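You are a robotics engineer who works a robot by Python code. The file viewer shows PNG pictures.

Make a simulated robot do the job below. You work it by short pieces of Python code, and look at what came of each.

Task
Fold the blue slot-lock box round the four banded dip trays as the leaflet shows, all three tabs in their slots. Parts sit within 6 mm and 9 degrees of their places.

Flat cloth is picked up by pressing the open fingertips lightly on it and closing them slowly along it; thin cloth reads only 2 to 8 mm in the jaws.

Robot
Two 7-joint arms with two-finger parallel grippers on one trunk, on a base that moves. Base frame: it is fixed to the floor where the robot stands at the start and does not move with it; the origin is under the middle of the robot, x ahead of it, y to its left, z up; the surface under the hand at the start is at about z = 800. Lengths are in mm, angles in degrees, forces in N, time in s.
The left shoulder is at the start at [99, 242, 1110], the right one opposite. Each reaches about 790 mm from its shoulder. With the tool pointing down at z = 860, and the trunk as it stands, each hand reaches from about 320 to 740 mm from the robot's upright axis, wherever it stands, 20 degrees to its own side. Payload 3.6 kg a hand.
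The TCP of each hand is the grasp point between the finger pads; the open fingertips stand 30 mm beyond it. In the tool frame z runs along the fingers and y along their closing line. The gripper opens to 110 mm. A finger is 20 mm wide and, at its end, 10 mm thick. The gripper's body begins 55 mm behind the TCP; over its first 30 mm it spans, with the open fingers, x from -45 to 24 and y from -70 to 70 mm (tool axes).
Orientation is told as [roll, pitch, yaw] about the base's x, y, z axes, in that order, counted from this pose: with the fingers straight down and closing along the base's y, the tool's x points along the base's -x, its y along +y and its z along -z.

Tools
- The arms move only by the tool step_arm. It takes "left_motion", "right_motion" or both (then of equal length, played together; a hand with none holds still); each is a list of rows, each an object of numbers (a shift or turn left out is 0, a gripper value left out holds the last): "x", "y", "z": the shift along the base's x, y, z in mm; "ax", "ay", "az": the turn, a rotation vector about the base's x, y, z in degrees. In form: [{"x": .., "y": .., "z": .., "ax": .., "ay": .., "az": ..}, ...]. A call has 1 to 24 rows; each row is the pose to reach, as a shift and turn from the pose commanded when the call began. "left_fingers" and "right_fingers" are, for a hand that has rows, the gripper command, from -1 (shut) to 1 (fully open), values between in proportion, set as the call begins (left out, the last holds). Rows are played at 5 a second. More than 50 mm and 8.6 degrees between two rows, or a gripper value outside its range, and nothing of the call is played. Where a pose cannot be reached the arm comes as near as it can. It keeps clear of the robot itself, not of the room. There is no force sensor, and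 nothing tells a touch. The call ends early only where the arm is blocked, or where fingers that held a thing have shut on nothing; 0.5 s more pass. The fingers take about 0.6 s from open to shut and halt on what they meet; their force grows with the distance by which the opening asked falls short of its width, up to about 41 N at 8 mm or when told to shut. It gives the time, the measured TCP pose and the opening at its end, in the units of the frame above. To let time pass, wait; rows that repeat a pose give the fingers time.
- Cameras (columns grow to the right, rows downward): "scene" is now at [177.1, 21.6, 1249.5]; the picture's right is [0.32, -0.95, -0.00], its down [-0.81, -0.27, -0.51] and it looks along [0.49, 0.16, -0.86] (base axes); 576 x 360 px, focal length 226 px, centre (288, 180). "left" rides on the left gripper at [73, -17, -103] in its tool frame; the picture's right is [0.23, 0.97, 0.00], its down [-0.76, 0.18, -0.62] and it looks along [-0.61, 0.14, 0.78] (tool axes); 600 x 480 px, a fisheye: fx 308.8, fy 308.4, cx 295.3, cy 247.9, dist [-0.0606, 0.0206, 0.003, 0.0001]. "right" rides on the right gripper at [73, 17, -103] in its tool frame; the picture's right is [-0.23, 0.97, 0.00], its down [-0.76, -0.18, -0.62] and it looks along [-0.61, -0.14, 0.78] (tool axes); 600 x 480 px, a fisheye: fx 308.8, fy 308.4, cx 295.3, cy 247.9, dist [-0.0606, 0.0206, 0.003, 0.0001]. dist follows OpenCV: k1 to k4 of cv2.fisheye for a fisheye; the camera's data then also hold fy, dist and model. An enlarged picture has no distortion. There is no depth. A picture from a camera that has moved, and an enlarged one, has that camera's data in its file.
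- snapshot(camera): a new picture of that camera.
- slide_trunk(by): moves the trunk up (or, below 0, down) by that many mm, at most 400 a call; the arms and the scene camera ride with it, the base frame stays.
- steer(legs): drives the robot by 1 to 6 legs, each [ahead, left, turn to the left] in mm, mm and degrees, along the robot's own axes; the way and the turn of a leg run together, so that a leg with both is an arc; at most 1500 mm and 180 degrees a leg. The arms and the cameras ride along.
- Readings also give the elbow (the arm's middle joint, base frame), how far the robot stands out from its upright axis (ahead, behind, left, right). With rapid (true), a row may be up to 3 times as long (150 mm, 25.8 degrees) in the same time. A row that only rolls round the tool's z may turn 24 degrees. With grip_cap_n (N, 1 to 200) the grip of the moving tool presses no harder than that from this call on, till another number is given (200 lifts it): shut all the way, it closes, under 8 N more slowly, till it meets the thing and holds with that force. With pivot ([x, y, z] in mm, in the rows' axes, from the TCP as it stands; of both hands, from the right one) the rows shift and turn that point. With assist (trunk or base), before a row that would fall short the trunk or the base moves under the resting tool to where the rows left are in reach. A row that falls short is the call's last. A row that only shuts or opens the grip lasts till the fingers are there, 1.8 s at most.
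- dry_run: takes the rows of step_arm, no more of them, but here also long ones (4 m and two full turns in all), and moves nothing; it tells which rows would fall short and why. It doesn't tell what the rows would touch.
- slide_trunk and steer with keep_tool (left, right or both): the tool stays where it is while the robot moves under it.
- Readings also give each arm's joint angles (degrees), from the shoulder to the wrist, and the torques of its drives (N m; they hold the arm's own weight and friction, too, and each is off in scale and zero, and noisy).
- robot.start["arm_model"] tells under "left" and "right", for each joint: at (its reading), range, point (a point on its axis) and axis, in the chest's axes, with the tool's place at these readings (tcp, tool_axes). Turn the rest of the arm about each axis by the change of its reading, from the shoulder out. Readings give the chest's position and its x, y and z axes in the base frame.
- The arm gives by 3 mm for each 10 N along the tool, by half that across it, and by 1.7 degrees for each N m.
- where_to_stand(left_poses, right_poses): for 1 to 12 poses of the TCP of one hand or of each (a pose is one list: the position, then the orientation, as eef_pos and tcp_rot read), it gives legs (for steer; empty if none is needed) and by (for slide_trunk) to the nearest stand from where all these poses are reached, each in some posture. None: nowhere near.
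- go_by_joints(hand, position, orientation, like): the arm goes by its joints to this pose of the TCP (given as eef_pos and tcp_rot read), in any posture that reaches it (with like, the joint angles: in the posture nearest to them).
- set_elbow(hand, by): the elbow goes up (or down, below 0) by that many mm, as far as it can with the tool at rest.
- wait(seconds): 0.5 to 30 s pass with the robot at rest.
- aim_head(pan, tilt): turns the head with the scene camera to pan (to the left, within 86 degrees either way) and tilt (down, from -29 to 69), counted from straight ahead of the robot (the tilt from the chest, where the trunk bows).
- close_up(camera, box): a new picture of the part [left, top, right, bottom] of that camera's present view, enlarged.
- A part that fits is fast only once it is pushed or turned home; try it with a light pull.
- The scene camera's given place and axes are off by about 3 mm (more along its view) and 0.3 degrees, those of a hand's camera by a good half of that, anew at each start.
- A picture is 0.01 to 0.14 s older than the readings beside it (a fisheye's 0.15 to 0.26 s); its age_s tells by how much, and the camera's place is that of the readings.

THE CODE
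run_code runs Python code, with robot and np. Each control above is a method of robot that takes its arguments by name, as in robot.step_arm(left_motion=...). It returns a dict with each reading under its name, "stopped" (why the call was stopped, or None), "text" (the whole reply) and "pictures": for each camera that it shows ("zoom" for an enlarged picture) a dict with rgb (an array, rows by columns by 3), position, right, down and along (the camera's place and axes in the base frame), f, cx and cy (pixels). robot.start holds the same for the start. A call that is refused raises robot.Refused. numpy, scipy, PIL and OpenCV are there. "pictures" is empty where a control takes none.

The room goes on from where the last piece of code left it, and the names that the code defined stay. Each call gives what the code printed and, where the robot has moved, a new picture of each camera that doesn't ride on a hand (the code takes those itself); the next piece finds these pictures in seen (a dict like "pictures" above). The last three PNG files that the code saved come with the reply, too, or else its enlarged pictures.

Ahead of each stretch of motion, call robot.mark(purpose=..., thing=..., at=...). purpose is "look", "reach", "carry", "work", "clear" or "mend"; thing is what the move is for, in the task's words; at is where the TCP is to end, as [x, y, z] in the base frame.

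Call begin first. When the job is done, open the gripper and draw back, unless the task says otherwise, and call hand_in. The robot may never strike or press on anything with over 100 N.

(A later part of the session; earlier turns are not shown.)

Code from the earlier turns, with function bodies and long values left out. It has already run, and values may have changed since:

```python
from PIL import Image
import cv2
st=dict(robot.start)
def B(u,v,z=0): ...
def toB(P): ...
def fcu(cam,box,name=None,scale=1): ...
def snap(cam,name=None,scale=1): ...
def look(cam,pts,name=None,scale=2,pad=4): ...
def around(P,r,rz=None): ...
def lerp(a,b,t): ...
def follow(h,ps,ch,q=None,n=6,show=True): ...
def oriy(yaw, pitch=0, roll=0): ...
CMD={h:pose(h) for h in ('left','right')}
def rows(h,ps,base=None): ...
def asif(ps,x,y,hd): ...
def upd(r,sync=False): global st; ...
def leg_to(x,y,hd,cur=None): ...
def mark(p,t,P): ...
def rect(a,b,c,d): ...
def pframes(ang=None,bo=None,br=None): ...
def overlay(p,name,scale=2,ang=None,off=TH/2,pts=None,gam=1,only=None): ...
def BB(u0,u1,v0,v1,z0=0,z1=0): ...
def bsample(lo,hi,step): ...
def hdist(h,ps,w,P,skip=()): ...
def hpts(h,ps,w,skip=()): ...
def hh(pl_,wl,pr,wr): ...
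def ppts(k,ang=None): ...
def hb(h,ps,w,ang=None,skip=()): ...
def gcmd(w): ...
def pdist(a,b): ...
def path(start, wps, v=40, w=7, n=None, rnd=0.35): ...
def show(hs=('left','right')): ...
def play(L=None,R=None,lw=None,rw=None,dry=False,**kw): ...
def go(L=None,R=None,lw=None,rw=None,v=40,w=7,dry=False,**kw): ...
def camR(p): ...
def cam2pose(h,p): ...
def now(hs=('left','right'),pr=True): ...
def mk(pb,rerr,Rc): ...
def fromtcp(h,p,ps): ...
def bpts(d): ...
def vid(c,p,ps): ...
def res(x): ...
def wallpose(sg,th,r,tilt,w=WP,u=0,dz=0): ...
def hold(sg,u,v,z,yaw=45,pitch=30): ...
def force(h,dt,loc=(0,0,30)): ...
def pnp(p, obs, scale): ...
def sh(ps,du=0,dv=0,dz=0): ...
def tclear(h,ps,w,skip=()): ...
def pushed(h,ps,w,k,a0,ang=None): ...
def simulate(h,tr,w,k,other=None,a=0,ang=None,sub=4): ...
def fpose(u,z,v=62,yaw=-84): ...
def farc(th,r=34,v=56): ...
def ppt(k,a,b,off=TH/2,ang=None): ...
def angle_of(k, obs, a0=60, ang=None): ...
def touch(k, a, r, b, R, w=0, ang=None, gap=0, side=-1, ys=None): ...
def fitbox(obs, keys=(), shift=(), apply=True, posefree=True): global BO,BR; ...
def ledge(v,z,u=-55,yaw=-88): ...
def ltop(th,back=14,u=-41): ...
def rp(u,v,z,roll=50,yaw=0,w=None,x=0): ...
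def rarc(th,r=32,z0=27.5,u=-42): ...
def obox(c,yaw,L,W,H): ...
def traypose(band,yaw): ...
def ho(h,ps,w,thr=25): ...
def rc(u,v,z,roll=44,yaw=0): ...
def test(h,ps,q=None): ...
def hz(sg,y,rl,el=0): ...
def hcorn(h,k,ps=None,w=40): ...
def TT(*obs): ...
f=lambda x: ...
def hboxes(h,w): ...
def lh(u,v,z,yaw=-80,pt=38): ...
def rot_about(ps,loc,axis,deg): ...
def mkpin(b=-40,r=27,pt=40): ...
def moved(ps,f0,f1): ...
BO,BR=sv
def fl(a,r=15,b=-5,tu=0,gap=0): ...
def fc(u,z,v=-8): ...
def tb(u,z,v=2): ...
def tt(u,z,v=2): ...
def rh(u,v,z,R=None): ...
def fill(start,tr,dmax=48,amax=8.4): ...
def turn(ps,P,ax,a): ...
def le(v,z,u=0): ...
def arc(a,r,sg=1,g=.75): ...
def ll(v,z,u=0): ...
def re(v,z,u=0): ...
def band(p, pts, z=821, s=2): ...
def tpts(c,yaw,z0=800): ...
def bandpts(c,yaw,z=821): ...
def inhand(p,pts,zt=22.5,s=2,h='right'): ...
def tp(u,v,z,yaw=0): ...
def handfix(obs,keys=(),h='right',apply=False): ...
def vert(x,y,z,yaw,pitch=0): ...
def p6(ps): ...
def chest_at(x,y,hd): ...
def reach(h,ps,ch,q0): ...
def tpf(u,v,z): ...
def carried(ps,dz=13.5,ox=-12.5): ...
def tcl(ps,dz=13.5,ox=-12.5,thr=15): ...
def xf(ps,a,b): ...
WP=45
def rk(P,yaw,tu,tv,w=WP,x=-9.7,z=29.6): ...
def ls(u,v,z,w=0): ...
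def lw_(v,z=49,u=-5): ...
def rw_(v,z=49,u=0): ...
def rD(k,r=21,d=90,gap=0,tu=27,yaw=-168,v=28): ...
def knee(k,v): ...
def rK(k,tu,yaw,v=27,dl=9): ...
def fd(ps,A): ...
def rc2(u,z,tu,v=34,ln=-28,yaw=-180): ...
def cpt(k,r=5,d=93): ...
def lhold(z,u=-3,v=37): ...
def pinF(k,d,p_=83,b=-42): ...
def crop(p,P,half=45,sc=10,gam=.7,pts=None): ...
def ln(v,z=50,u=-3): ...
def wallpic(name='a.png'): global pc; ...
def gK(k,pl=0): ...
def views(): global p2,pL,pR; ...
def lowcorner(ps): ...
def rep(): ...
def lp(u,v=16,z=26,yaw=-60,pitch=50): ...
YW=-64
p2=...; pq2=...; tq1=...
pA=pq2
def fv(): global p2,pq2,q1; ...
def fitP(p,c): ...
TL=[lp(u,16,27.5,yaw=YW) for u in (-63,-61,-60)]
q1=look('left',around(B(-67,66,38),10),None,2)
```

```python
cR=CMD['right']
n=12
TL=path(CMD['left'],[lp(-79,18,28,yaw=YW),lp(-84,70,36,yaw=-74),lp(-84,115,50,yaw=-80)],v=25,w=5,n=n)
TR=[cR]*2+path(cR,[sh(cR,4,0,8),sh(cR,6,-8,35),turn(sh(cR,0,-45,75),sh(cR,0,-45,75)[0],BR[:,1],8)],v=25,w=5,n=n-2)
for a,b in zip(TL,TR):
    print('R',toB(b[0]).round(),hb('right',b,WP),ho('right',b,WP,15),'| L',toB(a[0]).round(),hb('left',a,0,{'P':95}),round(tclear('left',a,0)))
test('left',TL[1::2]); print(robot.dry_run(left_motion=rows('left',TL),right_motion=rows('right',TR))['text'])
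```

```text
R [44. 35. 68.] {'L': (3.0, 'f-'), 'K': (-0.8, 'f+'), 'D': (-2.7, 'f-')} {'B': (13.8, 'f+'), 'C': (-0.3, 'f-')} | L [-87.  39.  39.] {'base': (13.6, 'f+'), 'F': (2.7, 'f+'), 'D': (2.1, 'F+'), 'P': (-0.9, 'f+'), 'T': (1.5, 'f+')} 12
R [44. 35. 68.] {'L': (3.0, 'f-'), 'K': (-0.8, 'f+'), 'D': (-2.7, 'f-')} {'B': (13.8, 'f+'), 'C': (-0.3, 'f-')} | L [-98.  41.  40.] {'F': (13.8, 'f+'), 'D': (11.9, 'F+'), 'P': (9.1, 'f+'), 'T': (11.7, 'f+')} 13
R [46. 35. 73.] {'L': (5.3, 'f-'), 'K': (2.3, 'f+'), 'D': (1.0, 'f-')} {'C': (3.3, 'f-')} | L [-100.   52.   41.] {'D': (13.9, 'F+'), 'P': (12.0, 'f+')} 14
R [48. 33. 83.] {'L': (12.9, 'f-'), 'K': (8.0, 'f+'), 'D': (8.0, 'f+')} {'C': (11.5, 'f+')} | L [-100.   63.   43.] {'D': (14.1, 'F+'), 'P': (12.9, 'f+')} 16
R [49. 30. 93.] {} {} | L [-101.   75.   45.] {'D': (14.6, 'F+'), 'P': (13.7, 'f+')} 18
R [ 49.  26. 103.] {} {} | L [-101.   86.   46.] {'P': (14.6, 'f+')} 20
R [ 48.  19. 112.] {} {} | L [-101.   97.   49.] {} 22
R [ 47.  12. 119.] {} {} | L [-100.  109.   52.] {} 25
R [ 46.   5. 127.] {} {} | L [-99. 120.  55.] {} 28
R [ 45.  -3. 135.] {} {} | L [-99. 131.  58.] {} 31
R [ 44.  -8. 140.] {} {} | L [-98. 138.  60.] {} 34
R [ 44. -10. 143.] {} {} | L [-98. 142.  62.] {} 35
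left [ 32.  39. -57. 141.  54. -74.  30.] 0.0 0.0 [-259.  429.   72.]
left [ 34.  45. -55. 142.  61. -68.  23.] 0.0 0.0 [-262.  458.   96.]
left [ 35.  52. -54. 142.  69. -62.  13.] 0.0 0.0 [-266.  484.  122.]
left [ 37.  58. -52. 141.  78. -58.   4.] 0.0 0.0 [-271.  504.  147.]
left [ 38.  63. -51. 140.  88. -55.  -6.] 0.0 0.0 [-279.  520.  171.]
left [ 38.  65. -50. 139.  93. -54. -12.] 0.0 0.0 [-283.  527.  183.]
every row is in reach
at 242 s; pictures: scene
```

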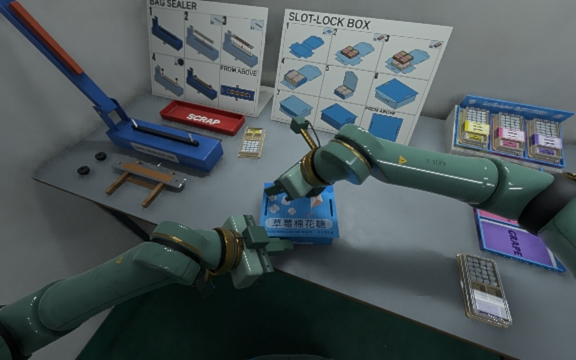

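```python
mark('clear','closed slot-lock box',TR[-1][0])
play(L=TL,R=TR)
p2=look('scene',[B(-85,90,0),B(-85,-90,0),B(80,90,80),B(80,-90,80)],None,2); Image.fromarray(overlay(p2,None,2,only=[],gam=.7)).save('a.png')
pL=snap('left'); Image.fromarray(overlay(pL,None,2,only=[],gam=.6)).save('b.png')
pR=snap('right'); Image.fromarray(overlay(pR,None,2,only=[],gam=.8)).save('c.png')
```

```text
["left joints allow a turn about the tool's z of: [160.0, -180.0]", "right joints allow a turn about the tool's z of: [190.0, -190.0]"]
left tcp(box) [-98.26 142.99  60.7 ] err [-0.08  1.13 -0.9 ] rot err [-0.05 -0.27  0.43] w 0.1 q [ 39.  66. -51. 140.  92. -53. -11.]
right tcp(box) [ 45.31  -8.58 142.  ] err [ 1.69  1.43 -1.  ] rot err [-0.27 -0.33 -0.11] w 45.1 q [  84.   37.  -71.  118. -127.   79.    9.]
at 245 s; pictures: scene, a.png, b.png, c.png
```

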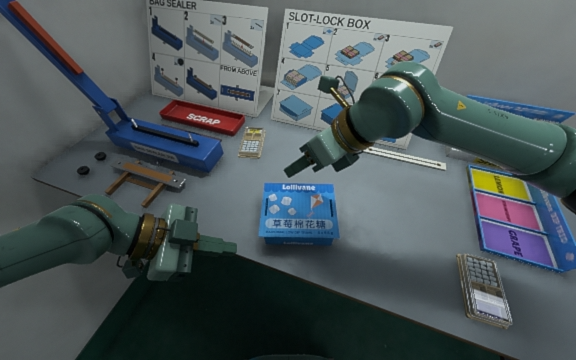

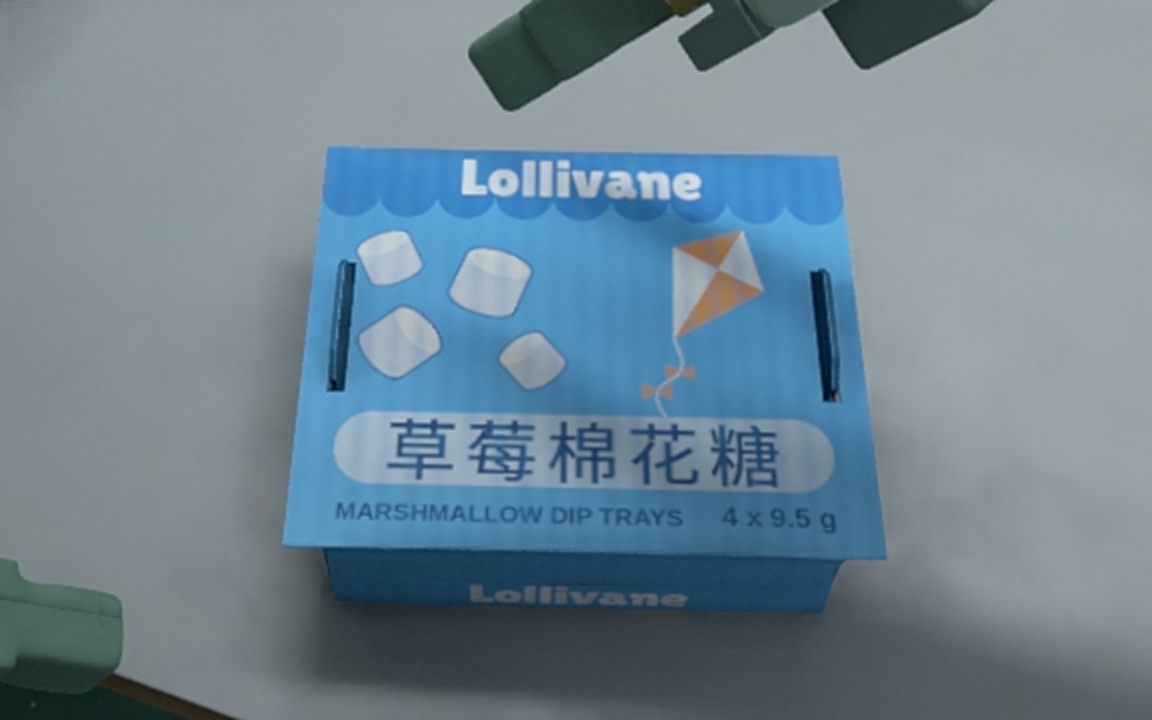

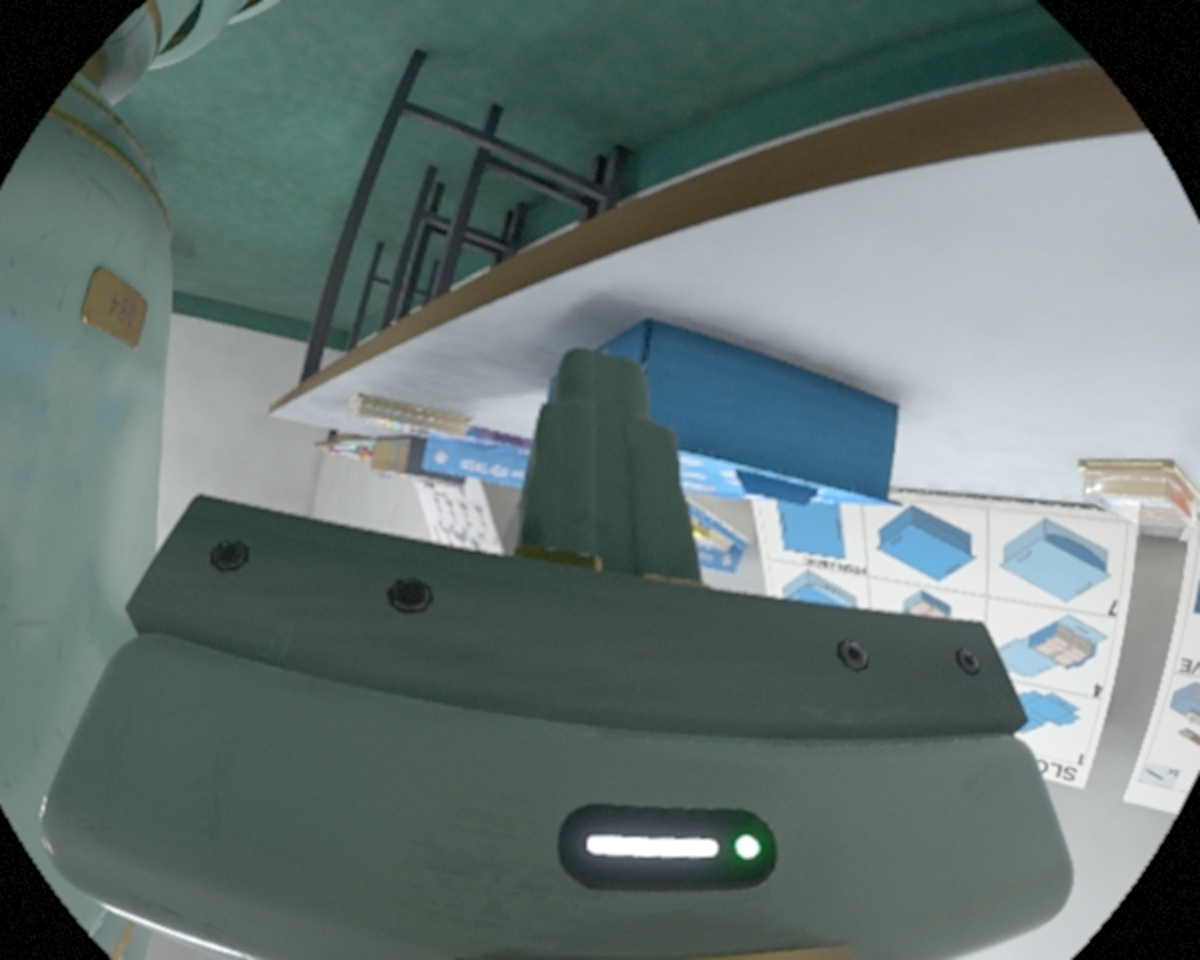

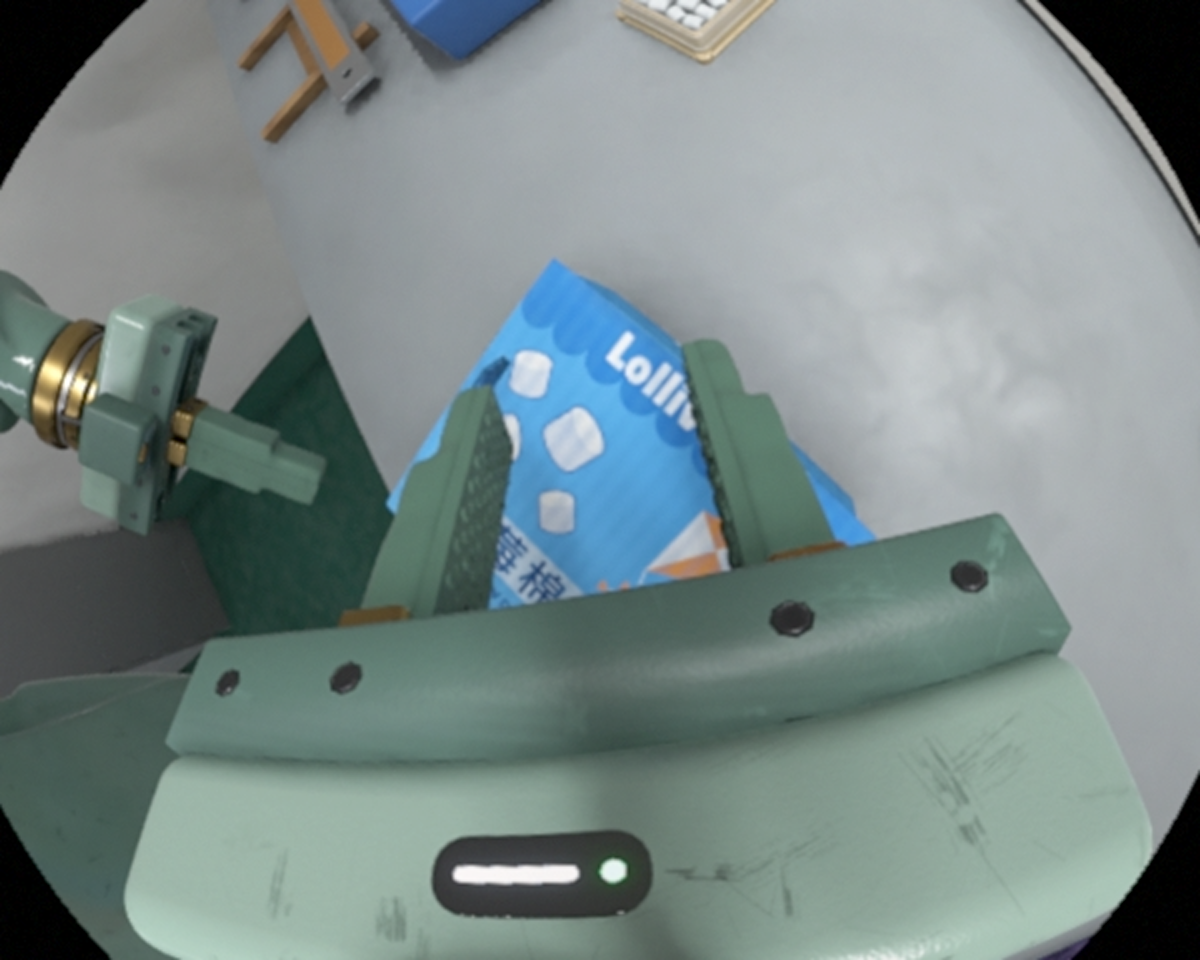

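```python
TL=path(CMD['left'],[sh(CMD['left'],0,35,20)],n=7)
TR=path(CMD['right'],[sh(CMD['right'],-10,-115,45)],n=7)
print([ho('right',b,110,60) for b in TR[-1:]],[ho('left',a,110,60) for a in TL[-1:]],hb('left',CMD['left'],110),hb('right',CMD['right'],110))
r_=robot.dry_run(left_motion=rows('left',TL),right_motion=rows('right',TR)); print(r_['text'])
if 'every row is in reach' in r_['text']:
    mark('clear','closed slot-lock box',TR[-1][0])
    play(L=TL,R=TR,lw=110,rw=110)
    p2=look('scene',[B(-85,90,0),B(-85,-90,0),B(80,90,80),B(80,-90,80)],None,2); Image.fromarray(overlay(p2,None,2,only=[],gam=.7)).save('a.png')
    pq2=look('left',[B(-75,69,0),B(30,79,60),B(-75,-79,60),B(-75,-69,0)],None,2); Image.fromarray(overlay(pq2,None,2,only=[],gam=.6)[::-1,::-1].copy()).save('b.png')
    fcu('scene',[270,10,450,150],'c.png',2)
```

```text
[{}] [{}] {} {}
every row is in reach
["left joints allow a turn about the tool's z of: [150.0, -190.0]", "right joints allow a turn about the tool's z of: [210.0, -170.0]"]
left tcp(box) [-98.31 177.97  81.1 ] err [-0.13  1.12 -0.5 ] rot err [-0.06 -0.21  0.46] w 110.1 q [ 39.  75. -48. 140. 104. -50. -21.]
right tcp(box) [  33.45 -123.76  187.7 ] err [-0.17  1.24 -0.3 ] rot err [-0.1   0.11 -0.23] w 110.0 q [  84.   58.  -62.  124. -110.   82.   -5.]
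at 247 s; pictures: scene, a.png, b.png, c.png
```

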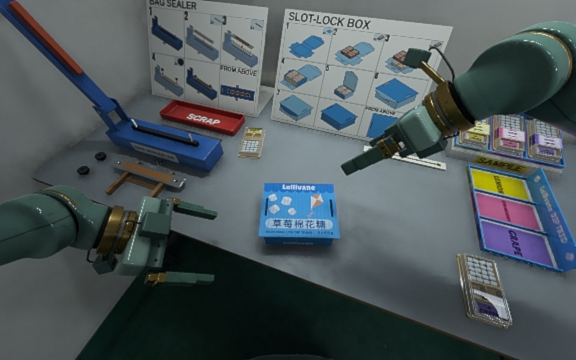

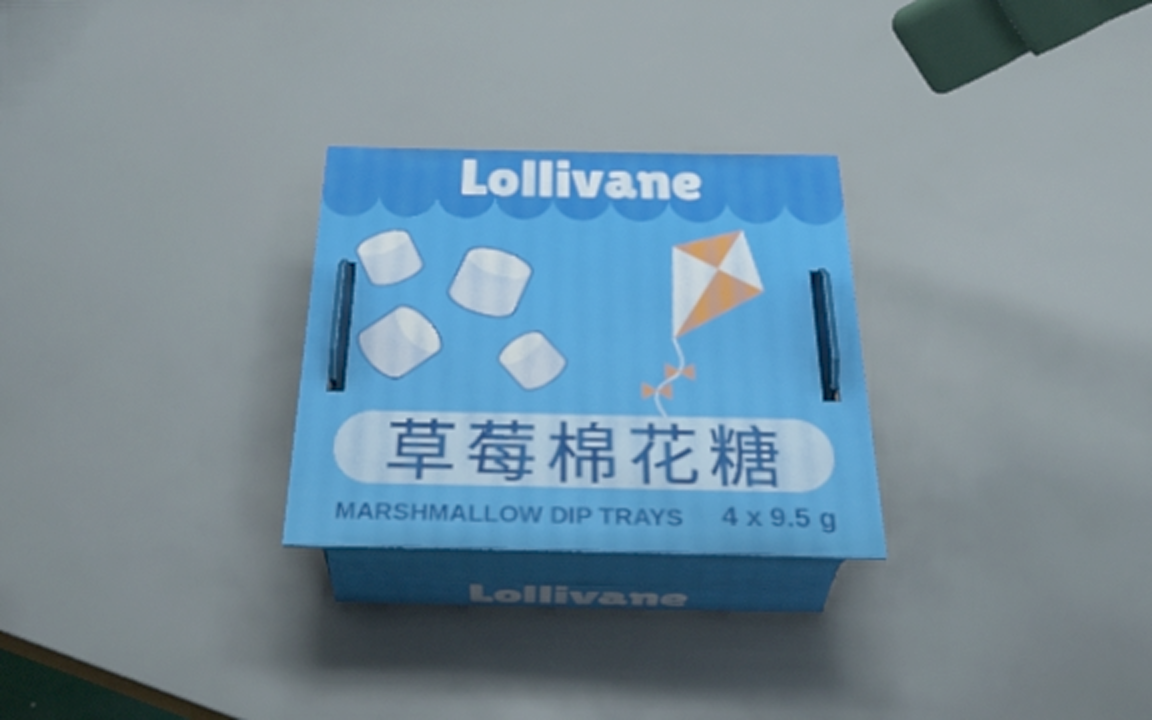

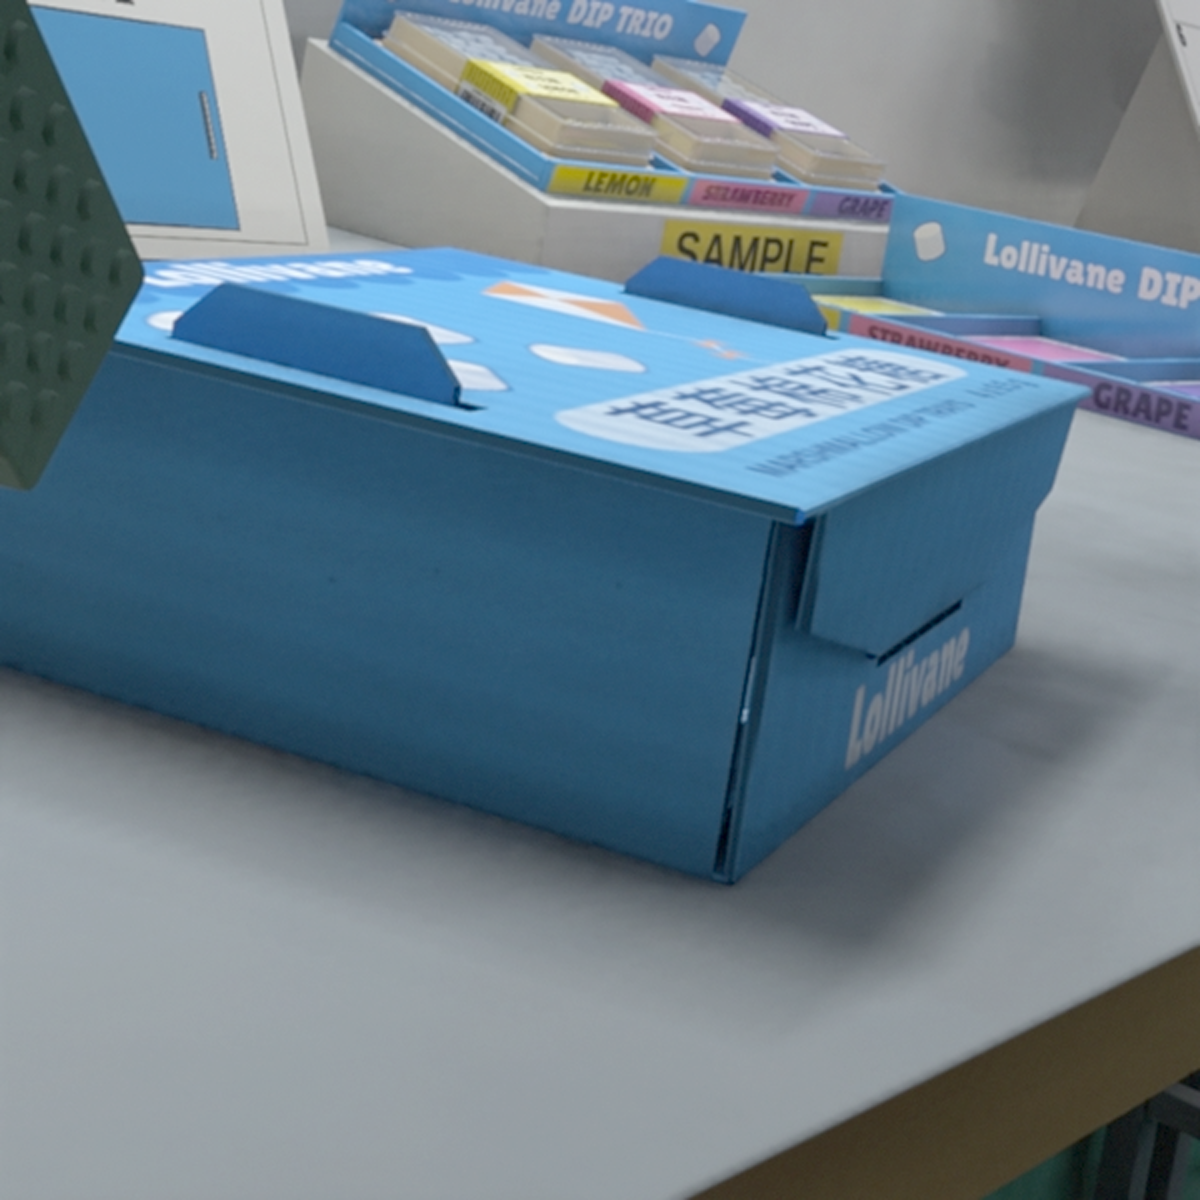

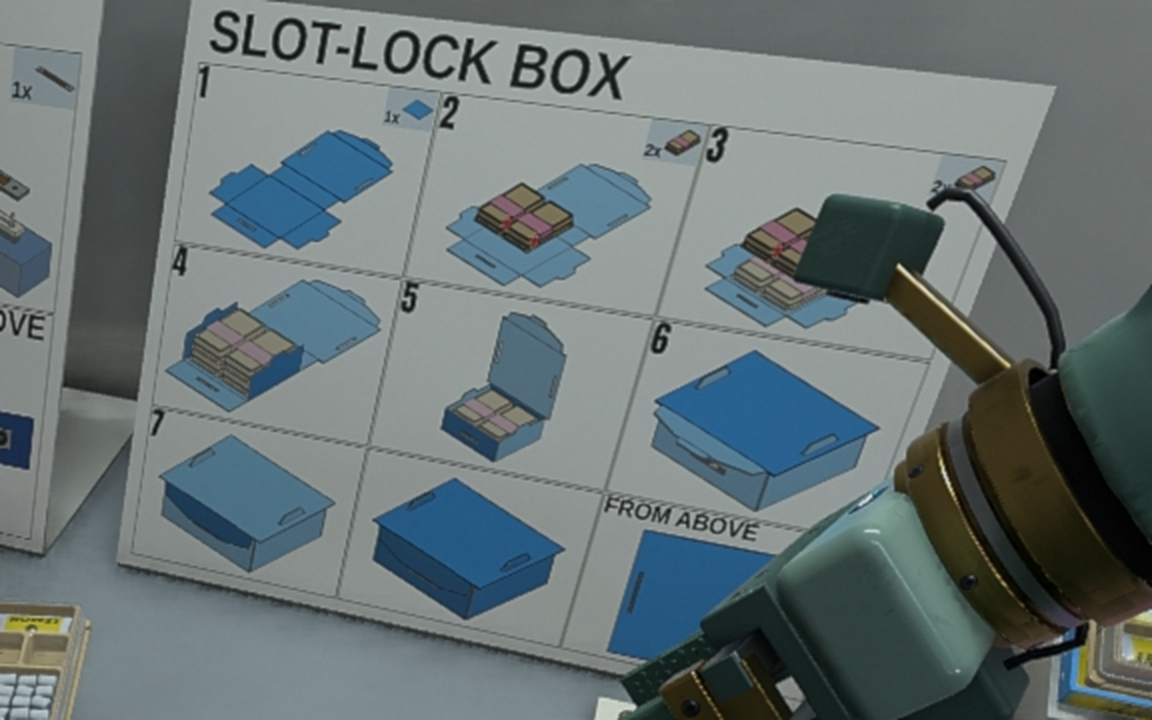

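```python
qa=pq2
upd(robot.wait(seconds=3))
qb=look('left',[B(-75,69,0),B(30,79,60),B(-75,-79,60),B(-75,-69,0)],None,2)
g=lambda p: cv2.GaussianBlur(p['rgb'].astype(np.float32),(0,0),1.2)
d=np.abs(g(qa)-g(qb)).max(2); print('diff',d.mean(),np.percentile(d,99.9))
F_=lambda x,y:(1200-x,1200-y)
o=[(qa,2,'P',(16,65,-.75),F_(809,631)),(qa,2,'P',(25.5,28,0),F_(873,656)),(qa,2,'F',(0,-69.15,0),F_(729,878)),(qa,2,'F',(0,69.15,-.75),F_(1015,645)),(qa,2,'D',(131.1,79.1,0),F_(800,517)),(qa,2,'P',(16,-65,-.75),F_(1051,492)),
(p2,2,'F',(0,69.15,-.75),(823,611)),(p2,2,'F',(0,-69.15,-.75),(336,600)),(p2,2,'D',(131.1,79.1,-.75),(283,544)),(p2,2,'D',(131.1,-79.1,-.75),(886,558)),(p2,2,'D',(0,79.1,-.75),(328,146)),(p2,2,'D',(0,-79.1,-.75),(837,156))]
fitbox(o,('K','D','P'),('left',))
q1=look('left',around(B(-66,10,24),22),None,2); Image.fromarray(overlay(q1,None,2,only=[],gam=.55)[::-1,::-1].copy()).save('a.png')
s0=robot.start['pictures']['scene']['rgb']; s1=snap('scene')['rgb']
Image.fromarray(cv2.resize(np.vstack([s0,s1]),None,fx=2,fy=2,interpolation=cv2.INTER_CUBIC)).save('b.png')
```

```text
diff 16.169409 67.55322
shift [ 1.04 -0.13  0.  ] yaw 22.66 {'K': 89.9, 'D': 90.7, 'P': 95.5} cam [[ 0.31  0.52 -0.52]] res mm [0.73 0.94 0.37 0.31 0.44 0.22 0.33 0.12 0.03 0.15 0.15 0.45]
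at 250 s; pictures: scene, a.png, b.png
```

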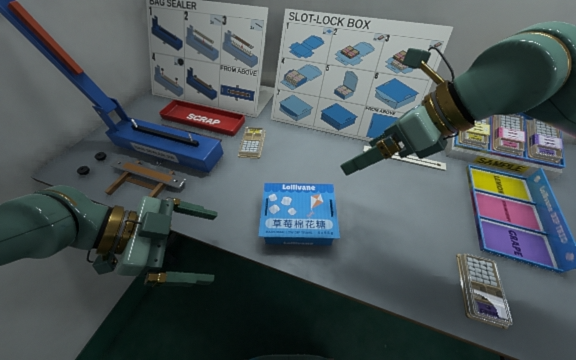

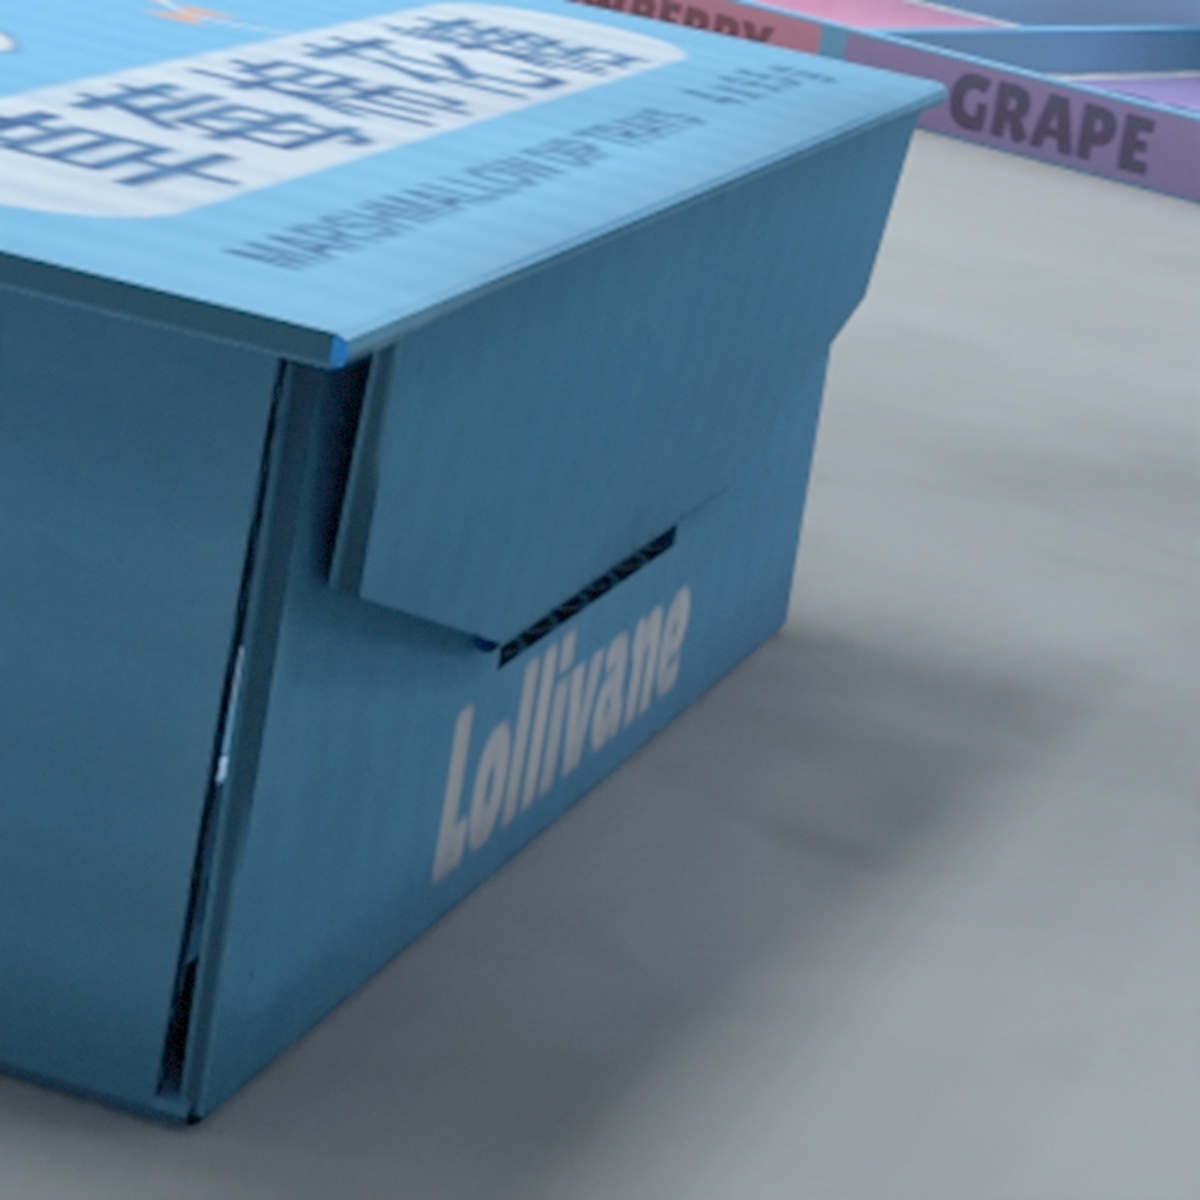

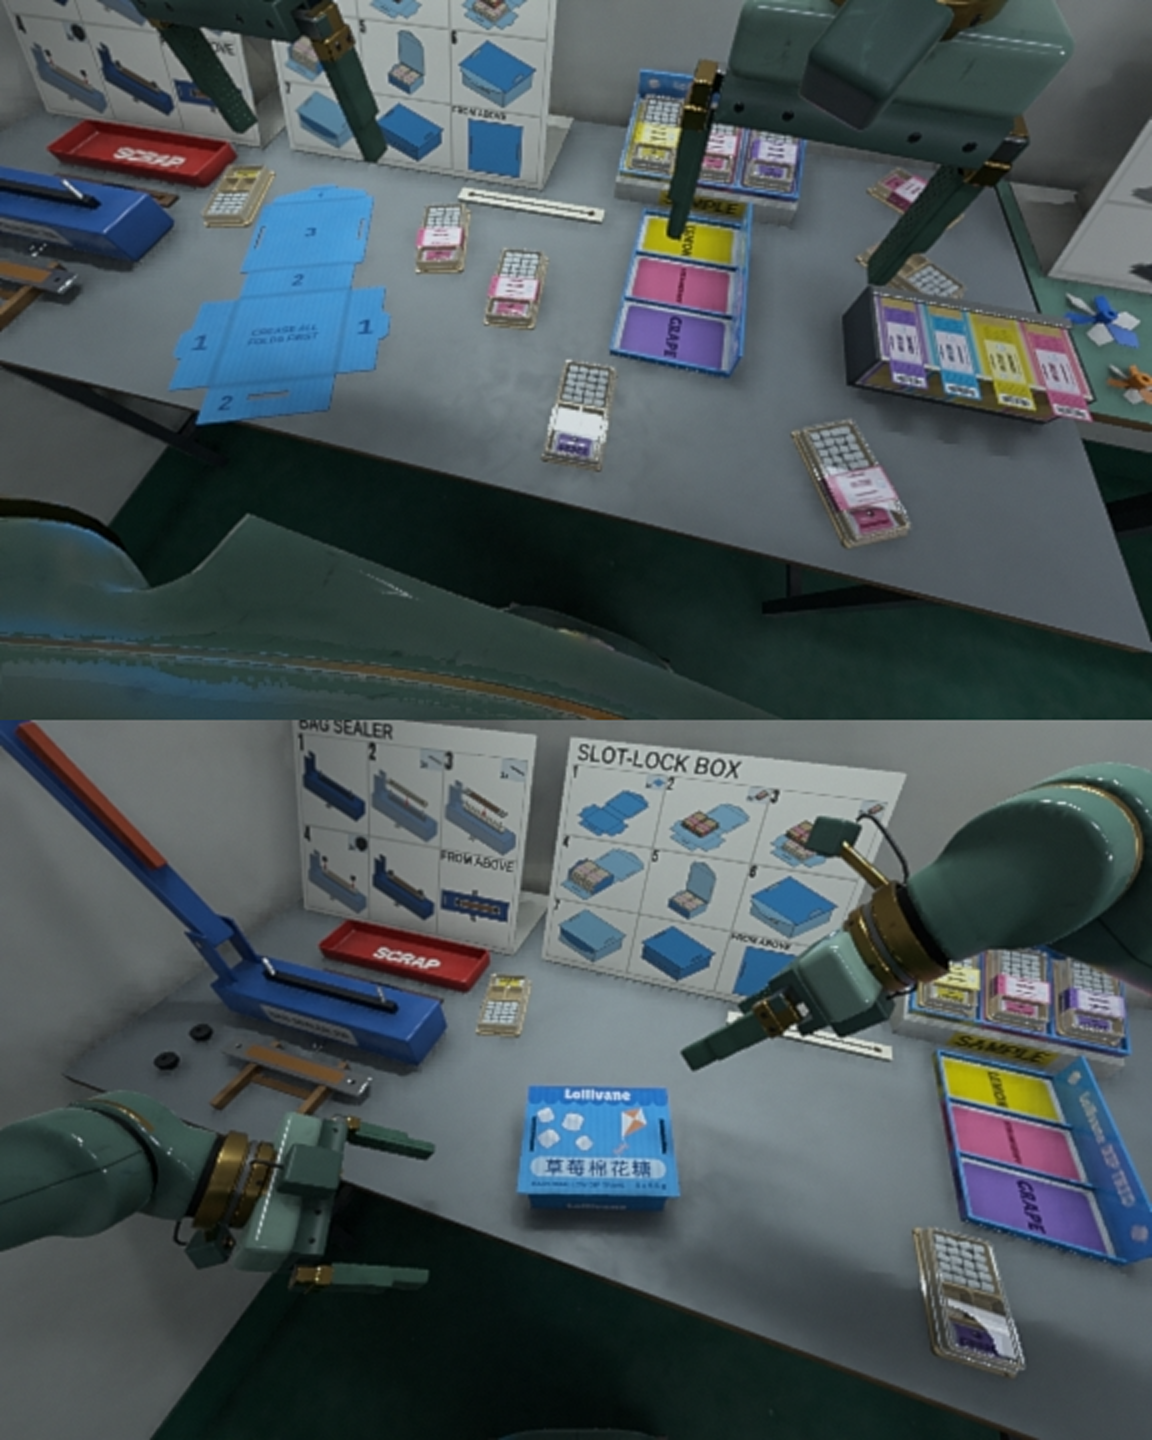

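```python
print(qa['rgb'].mean((0,1)),qb['rgb'].mean((0,1)))
ga=cv2.cvtColor(qa['rgb'],cv2.COLOR_RGB2GRAY); gb=cv2.cvtColor(qb['rgb'],cv2.COLOR_RGB2GRAY)
for n_,(x,y) in {'lid corner':(800,517),'flap end':(873,656),'base corner':(729,878),'left tab':(440,360),'right tab':(660,262),'sample sign':(750,245)}.items():
    x,y=(1200-x)//2,(1200-y)//2
    m=cv2.matchTemplate(gb[y-24:y+24,x-24:x+24],ga[y-16:y+16,x-16:x+16],cv2.TM_CCOEFF_NORMED); _,mx,_,l=cv2.minMaxLoc(m); print(n_,(l[0]-8,l[1]-8),round(mx,3))
```

```text
[66.76 84.6  99.33] [ 77.72  97.96 114.09]
lid corner (-1, 2) 0.996
flap end (-1, 2) 0.989
base corner (-1, 2) 0.99
left tab (-2, 1) 0.995
right tab (0, 1) 0.981
sample sign (0, 1) 0.976
at 250 s; pictures: none, as the robot has not moved
```

Request:
hand_in()

```text
Handed in.
```

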